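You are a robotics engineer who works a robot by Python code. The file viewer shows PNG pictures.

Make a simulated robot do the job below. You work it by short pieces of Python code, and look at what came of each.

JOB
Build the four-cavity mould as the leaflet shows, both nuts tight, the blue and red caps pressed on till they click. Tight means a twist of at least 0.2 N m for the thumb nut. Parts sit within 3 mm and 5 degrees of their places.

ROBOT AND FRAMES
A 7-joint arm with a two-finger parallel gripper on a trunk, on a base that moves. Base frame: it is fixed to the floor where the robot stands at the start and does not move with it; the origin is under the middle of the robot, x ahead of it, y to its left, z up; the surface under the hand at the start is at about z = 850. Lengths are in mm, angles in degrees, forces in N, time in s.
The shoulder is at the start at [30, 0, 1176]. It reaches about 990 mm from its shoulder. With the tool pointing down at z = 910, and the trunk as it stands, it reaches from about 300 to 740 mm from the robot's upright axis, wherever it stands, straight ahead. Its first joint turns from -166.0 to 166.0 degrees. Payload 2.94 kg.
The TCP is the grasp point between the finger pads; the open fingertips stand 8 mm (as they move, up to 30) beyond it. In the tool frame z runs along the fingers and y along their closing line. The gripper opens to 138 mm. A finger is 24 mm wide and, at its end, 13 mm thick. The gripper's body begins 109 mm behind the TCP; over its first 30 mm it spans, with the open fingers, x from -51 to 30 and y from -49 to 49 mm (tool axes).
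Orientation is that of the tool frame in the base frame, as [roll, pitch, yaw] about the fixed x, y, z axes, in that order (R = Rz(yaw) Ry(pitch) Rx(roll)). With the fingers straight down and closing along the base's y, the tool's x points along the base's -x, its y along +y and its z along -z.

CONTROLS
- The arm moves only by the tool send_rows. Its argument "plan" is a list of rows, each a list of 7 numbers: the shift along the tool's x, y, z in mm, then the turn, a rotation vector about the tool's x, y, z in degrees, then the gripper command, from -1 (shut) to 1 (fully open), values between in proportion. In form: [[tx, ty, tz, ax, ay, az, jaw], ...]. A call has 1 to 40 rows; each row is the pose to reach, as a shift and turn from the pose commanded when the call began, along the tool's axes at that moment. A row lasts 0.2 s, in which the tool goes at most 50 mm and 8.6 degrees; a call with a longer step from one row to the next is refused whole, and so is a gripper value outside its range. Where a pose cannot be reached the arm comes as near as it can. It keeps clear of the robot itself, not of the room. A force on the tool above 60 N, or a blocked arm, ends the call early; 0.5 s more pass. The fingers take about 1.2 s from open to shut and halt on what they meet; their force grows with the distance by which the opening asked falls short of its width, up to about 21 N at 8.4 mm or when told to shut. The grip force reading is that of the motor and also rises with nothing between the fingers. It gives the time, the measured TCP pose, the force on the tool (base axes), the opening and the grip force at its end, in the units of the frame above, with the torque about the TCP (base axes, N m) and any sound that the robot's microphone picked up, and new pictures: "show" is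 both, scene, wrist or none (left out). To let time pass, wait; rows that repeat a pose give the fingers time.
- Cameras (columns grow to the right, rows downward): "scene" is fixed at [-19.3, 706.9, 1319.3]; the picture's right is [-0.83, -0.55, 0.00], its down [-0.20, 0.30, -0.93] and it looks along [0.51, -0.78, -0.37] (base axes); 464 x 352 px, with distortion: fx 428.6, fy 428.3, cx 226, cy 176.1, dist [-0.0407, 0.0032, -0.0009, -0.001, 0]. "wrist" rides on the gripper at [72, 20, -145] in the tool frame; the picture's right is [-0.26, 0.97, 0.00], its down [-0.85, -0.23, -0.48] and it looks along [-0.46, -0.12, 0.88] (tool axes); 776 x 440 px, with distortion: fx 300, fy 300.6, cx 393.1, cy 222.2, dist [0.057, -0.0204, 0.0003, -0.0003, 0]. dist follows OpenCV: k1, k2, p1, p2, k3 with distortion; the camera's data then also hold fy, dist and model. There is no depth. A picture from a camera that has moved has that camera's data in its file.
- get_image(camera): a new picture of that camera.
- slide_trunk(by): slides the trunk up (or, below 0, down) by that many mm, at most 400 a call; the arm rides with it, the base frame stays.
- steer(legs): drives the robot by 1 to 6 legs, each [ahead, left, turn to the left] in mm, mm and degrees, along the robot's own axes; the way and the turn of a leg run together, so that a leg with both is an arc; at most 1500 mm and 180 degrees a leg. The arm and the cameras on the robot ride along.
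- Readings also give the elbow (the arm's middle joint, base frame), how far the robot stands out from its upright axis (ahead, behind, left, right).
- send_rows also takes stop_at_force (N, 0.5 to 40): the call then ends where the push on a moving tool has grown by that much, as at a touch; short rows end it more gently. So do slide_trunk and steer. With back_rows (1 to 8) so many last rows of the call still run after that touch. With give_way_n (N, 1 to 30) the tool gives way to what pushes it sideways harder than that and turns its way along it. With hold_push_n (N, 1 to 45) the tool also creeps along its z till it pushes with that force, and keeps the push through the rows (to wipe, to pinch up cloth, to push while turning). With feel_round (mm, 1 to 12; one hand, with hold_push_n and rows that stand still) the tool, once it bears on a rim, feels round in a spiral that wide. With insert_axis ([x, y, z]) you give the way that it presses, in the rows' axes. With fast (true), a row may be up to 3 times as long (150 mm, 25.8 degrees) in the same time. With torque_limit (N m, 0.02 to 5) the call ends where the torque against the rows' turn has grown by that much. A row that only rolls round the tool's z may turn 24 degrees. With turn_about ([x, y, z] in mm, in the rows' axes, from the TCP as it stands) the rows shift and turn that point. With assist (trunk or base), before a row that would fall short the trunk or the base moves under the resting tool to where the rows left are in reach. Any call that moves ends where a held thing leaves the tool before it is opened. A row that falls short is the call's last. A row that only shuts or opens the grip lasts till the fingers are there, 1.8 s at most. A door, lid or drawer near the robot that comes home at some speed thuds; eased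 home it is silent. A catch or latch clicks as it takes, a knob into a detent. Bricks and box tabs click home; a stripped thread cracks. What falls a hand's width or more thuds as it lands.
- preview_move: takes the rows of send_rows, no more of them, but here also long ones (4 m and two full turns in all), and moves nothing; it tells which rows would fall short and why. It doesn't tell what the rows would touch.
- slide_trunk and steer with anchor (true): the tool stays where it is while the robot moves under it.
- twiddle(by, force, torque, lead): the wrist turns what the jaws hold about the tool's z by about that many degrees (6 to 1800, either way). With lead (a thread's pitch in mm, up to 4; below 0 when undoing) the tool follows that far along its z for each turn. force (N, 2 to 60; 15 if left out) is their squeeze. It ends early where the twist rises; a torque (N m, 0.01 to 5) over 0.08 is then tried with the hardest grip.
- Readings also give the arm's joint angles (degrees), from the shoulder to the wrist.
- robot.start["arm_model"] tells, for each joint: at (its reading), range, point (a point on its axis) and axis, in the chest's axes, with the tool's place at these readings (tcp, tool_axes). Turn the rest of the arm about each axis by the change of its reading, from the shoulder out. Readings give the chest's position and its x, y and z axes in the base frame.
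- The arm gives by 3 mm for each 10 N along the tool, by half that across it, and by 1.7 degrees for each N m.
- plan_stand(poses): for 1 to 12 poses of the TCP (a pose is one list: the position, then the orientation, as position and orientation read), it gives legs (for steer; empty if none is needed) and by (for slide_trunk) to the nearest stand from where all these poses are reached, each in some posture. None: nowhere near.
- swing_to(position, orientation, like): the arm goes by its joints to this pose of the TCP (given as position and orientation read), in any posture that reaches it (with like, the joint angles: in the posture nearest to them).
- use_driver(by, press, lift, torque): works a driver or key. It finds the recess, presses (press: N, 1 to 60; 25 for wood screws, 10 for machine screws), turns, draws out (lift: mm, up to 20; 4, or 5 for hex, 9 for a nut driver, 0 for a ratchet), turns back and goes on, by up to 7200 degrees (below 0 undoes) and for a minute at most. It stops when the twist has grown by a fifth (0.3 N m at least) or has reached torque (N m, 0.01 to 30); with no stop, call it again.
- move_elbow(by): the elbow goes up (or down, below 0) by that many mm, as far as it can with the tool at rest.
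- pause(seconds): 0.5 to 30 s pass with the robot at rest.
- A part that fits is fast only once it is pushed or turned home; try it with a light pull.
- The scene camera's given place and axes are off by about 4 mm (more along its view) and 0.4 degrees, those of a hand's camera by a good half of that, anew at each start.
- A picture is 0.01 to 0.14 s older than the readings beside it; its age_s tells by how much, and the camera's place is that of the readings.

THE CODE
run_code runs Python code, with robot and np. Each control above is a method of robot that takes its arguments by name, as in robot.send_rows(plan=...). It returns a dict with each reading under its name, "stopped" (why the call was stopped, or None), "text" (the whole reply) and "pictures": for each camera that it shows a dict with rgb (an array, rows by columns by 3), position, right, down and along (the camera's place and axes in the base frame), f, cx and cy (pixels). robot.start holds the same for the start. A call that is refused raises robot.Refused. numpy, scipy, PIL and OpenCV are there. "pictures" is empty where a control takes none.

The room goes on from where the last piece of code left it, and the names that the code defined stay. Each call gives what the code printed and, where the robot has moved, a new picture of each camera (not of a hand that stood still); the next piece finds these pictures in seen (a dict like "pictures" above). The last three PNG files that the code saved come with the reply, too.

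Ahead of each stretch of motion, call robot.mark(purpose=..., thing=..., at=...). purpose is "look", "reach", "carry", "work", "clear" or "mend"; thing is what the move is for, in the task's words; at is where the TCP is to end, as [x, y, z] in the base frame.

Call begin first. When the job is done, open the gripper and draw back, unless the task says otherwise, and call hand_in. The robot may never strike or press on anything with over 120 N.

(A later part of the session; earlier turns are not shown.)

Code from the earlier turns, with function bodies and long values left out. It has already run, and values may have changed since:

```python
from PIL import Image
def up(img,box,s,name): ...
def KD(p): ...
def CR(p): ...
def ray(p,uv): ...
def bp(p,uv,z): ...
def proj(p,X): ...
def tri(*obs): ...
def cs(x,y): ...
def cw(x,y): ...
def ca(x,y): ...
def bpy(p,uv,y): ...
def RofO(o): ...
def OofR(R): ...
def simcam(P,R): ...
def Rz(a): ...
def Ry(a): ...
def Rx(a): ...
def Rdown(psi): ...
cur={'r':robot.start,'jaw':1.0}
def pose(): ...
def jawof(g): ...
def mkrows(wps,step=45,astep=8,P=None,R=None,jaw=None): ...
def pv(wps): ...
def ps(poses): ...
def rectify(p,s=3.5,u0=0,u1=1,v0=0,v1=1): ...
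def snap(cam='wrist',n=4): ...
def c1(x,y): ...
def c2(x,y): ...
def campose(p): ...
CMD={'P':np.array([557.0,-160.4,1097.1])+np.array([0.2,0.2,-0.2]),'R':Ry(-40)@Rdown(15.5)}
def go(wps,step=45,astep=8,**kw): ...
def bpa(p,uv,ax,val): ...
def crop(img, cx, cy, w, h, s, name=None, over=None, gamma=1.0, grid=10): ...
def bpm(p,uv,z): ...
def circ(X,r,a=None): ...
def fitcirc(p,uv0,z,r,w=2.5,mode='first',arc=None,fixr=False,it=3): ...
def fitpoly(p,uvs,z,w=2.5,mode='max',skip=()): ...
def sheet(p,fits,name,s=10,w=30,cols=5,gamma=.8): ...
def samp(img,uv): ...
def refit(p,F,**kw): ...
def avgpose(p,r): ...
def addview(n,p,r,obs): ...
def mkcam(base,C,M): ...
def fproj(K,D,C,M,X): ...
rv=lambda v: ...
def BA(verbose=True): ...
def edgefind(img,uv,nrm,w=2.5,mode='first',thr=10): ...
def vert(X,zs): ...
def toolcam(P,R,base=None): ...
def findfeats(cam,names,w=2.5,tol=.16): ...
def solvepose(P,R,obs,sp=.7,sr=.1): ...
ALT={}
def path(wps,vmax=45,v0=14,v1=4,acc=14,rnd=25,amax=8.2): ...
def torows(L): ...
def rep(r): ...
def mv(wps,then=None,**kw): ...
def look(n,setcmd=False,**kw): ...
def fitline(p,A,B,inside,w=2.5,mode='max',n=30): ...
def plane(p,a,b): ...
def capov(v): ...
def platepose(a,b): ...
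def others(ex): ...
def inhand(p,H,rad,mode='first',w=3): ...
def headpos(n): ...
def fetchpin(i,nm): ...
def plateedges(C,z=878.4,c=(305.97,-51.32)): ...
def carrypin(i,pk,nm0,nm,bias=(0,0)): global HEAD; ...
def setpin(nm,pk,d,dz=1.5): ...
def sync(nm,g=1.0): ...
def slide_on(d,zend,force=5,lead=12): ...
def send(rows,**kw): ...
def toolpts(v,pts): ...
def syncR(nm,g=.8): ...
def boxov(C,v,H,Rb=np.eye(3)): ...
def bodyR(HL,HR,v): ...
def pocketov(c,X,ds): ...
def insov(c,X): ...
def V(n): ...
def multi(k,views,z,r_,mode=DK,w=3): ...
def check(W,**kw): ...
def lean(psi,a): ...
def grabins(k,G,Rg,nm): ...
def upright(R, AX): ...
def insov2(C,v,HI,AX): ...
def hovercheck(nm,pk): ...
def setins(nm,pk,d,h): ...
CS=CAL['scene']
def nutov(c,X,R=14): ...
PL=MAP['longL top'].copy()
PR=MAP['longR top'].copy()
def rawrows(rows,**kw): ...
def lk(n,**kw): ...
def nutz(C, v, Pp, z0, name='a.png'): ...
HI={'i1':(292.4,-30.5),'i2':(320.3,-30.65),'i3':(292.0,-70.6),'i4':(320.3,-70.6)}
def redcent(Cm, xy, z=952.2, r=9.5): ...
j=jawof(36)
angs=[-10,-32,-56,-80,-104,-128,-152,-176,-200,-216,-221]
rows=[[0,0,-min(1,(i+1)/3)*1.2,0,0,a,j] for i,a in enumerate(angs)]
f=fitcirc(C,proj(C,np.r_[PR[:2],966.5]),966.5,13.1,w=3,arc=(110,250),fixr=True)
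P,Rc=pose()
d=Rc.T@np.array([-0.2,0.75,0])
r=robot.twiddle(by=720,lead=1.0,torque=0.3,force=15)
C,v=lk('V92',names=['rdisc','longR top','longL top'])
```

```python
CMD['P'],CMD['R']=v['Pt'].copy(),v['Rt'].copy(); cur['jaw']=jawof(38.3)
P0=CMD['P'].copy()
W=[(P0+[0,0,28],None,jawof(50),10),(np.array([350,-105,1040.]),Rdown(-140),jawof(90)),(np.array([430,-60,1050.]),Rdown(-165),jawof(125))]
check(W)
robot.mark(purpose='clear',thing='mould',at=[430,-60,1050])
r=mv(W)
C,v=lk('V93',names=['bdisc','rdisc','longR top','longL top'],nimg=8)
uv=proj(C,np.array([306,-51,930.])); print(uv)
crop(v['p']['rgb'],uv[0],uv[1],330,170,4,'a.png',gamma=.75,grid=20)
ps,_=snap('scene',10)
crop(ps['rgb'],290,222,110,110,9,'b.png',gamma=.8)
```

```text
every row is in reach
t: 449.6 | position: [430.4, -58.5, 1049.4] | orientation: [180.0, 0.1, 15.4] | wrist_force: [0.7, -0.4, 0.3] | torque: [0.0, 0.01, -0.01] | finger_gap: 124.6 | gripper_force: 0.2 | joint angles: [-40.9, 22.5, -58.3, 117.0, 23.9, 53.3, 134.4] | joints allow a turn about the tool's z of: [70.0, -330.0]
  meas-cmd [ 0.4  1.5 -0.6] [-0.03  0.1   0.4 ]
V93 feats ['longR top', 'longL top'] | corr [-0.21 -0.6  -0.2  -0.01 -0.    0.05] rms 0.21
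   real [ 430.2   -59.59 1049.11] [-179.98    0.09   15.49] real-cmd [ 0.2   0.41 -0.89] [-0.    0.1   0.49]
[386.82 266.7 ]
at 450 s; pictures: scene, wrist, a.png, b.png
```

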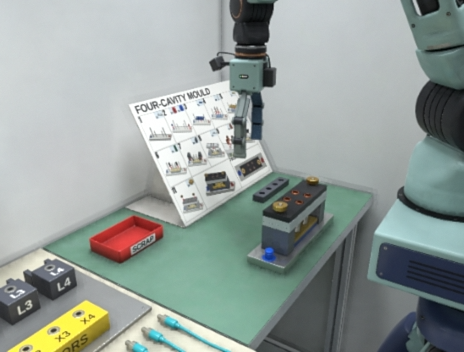

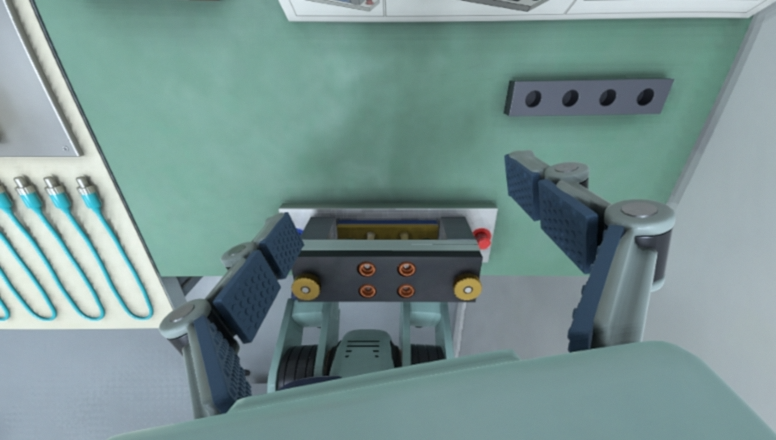

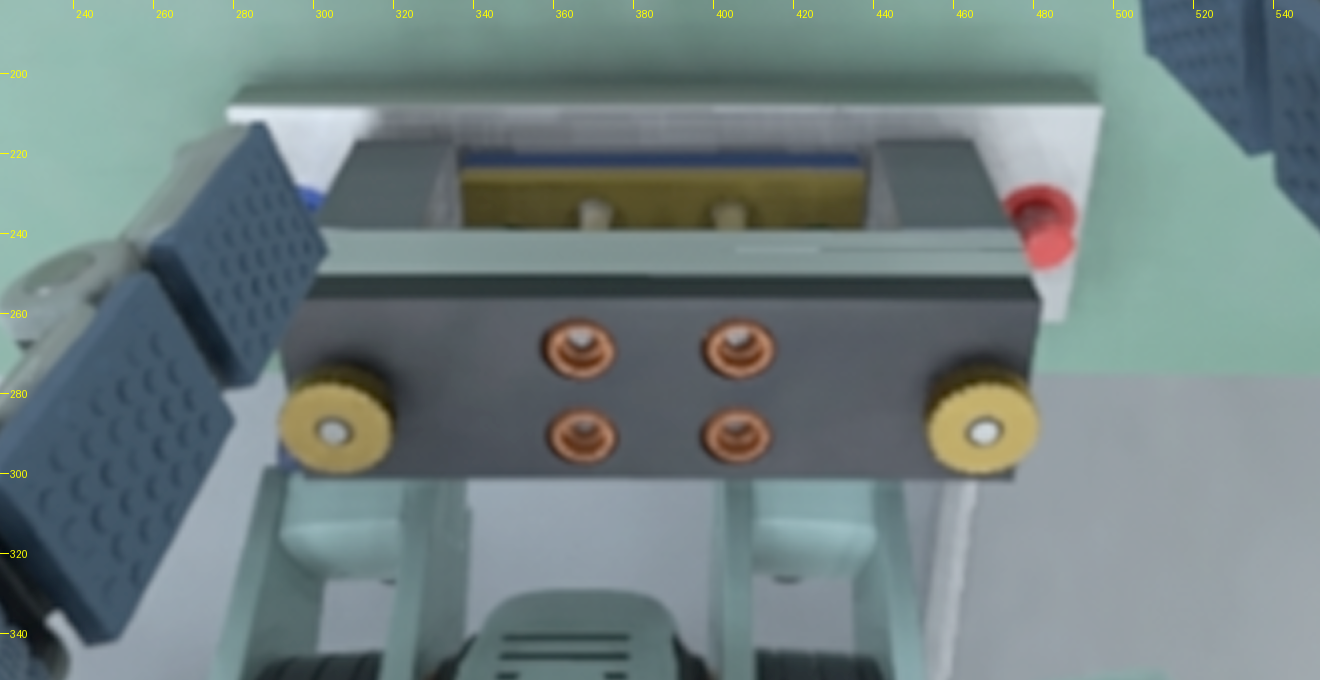

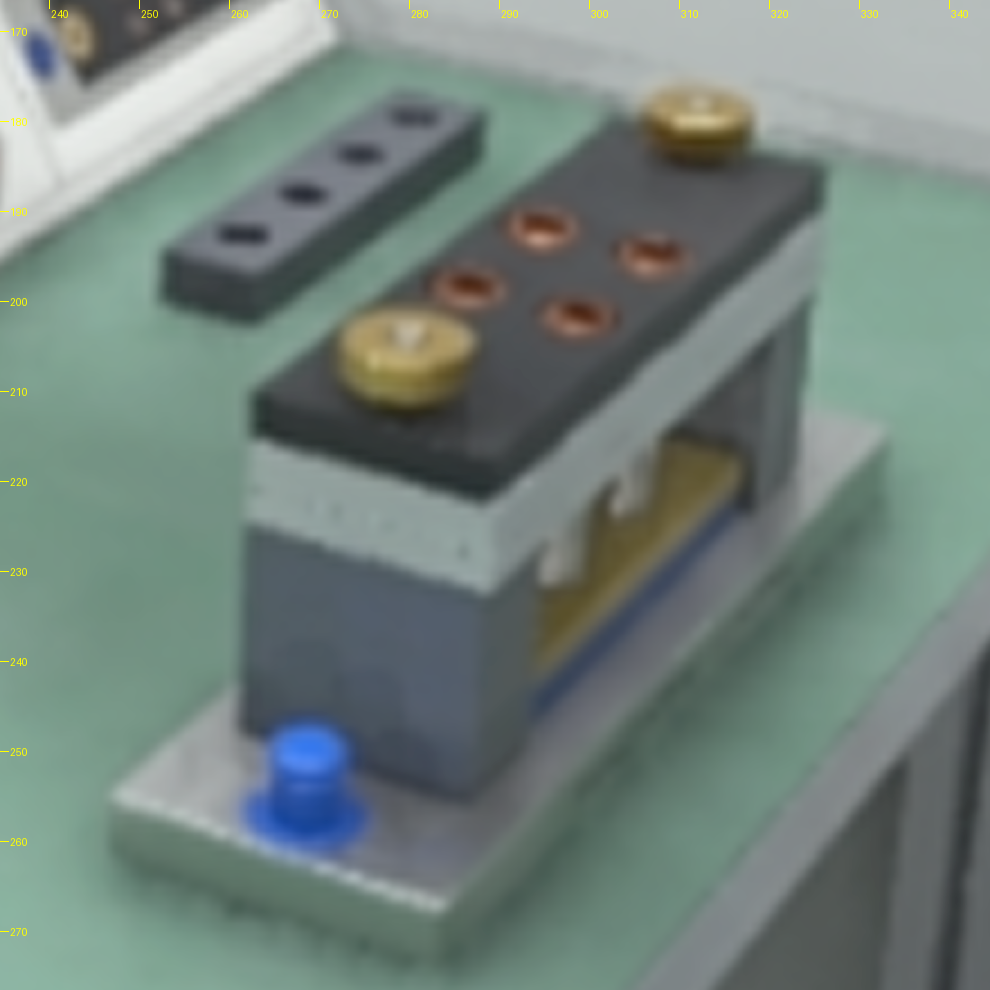

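```python
for Pp,nm in [(PL,'left'),(PR,'right')]:
    print(nm); nutz(C,v,Pp,966,name=None)
# plate and insert heights by triangulation between this view and an earlier one
for k,xy in HI.items():
    a=redcent(C,xy); b=redcent(ALT['V85']['cam'],xy); print(k,np.round(a['X'][:2]-b['X'][:2],2))
# the leaflet's last panels, from the picture taken over the first nut
img=ALT['V90']['p']['rgb']; crop(img,85,160,170,330,3.4,'a.png',grid=0)
ov=[(proj(CS,circ(np.r_[Pp[:2],z],rr)),col) for Pp in (PL,PR) for z,rr,col in [(966.2,13.3,(255,0,0)),(952.2,9,(0,255,255))]]
crop(ps['rgb'],295,195,70,55,14,'b.png',gamma=.7,over=ov)
```

```text
left
rim [302.58  29.59 966.  ] post [307.36  27.47 967.04] r 4.76 nut top z 971.43
right
rim [ 302.3  -129.65  966.  ] post [ 307.08 -129.03  967.08] r 3.95 nut top z 971.03
i1 [-0.06  0.49]
i2 [-0.17 -0.39]
i3 [0.1  0.29]
i4 [0.13 0.22]
at 450 s; pictures: a.png, b.png
```

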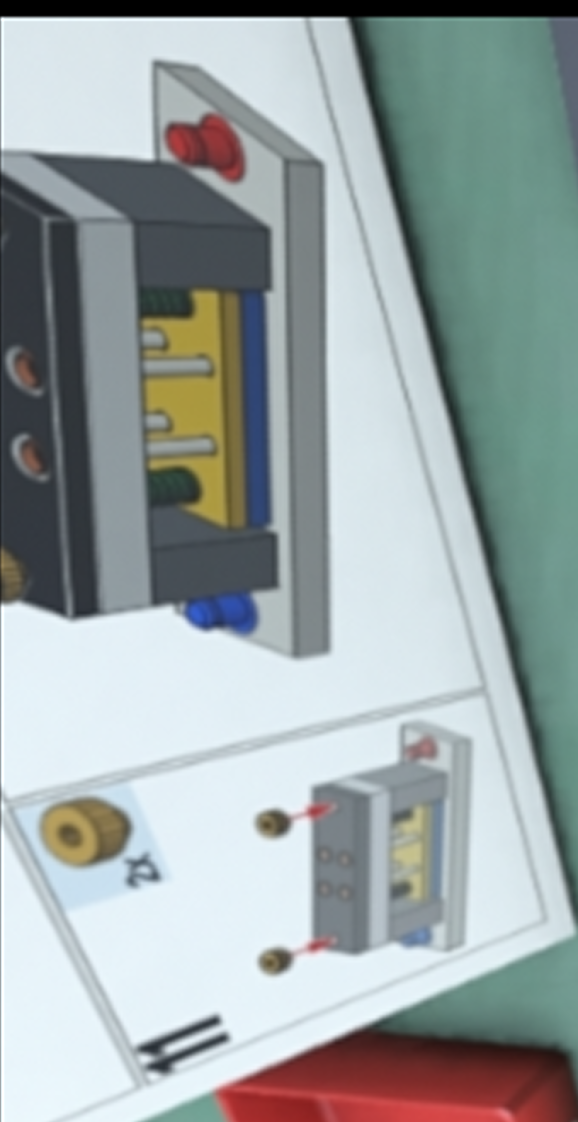

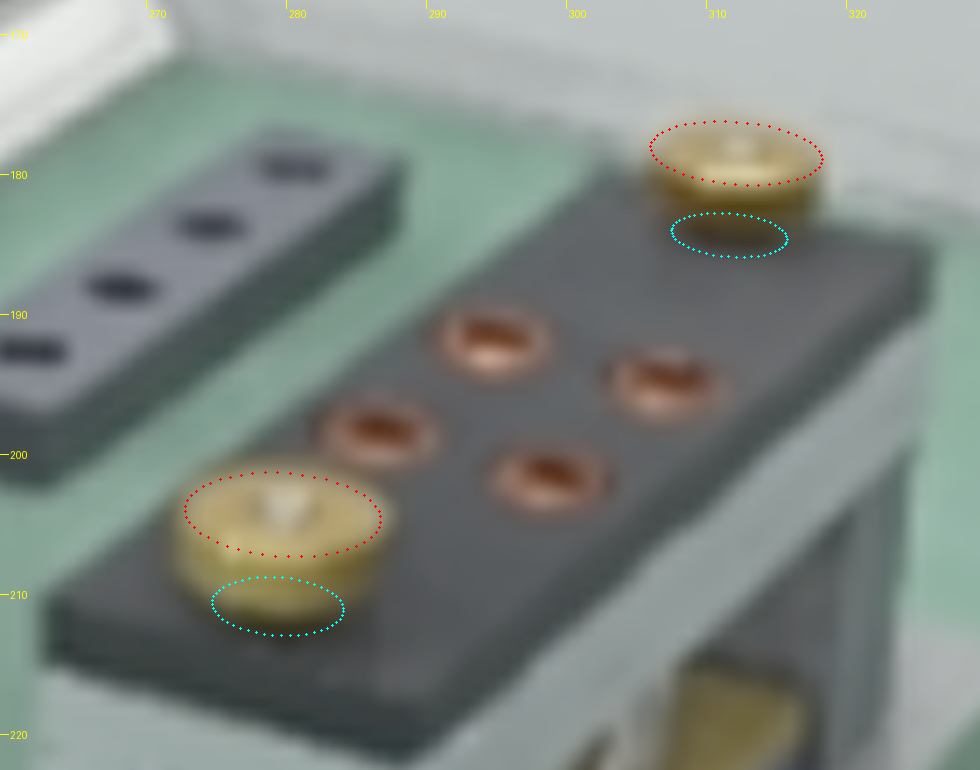

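```python
ims=[]
for Pp in (PL,PR):
    uv=proj(C,Pp)
    ov=[(proj(C,circ(np.r_[Pp[:2],966.2],13.2)),(255,0,0)),(proj(C,circ(Pp,3)),(0,0,255)),(proj(C,circ(np.r_[Pp[:2],952.2],9.5)),(0,255,255))]
    ims.append(crop(v['p']['rgb'],uv[0],uv[1]-4,44,44,14,None,over=ov,gamma=.6))
Image.fromarray(np.hstack(ims)).save('a.png')
# left nut as seen from the right post, close and oblique
for n in ['V89']:
    Cm=ALT[n]['cam']; uv=proj(Cm,PL)
    ov=[(proj(Cm,circ(np.r_[PL[:2],966.2],13.2)),(255,0,0)),(proj(Cm,circ(PL,3)),(0,0,255)),(proj(Cm,circ(np.r_[PL[:2],952.2],9.5)),(0,255,255))]
    crop(ALT[n]['p']['rgb'],uv[0]-8,uv[1]+4,110,90,9,'b.png',over=ov,gamma=.55)
```

```text
at 450 s; pictures: a.png, b.png
```

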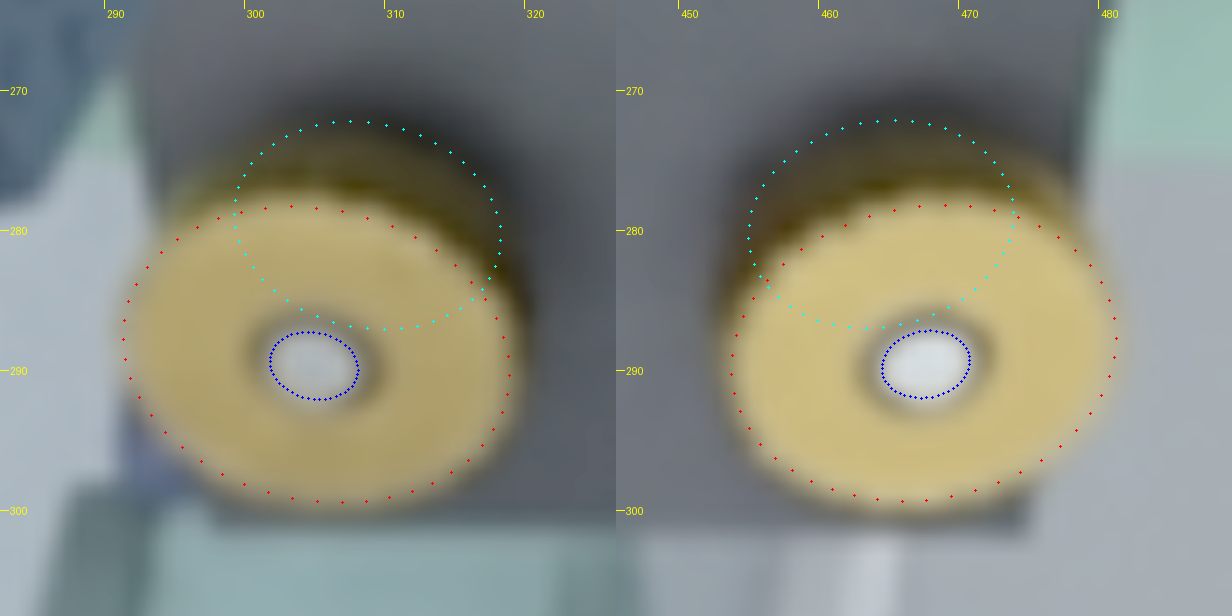

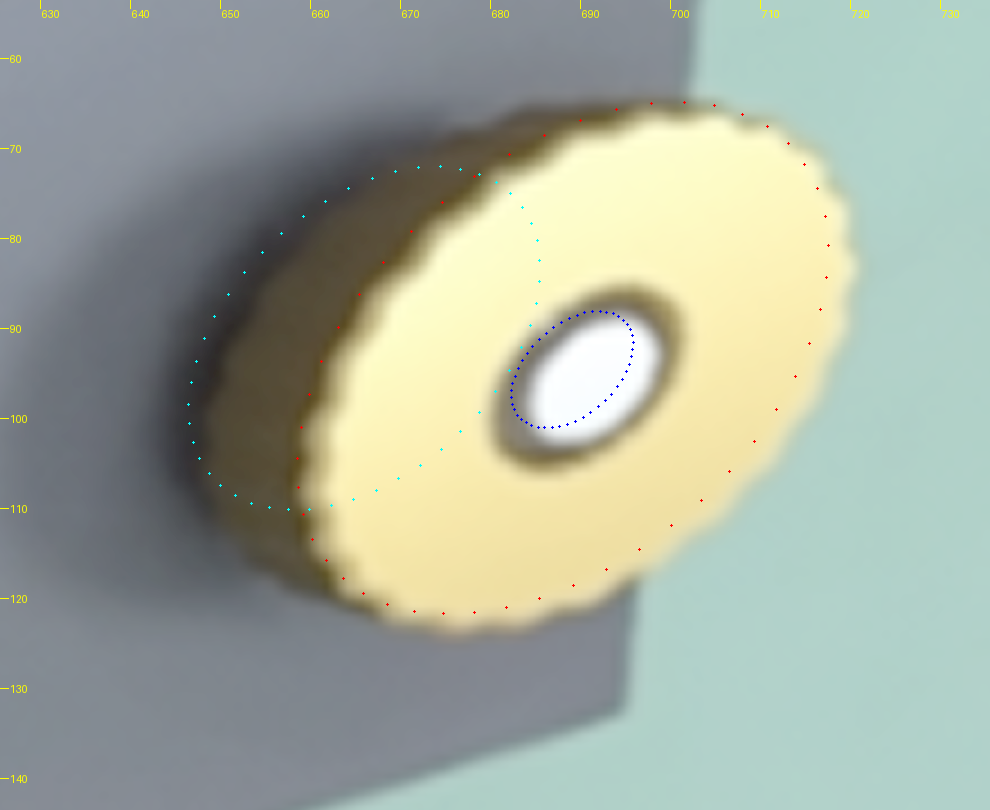

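Request:
hand_in()

```text
Handed in.
```

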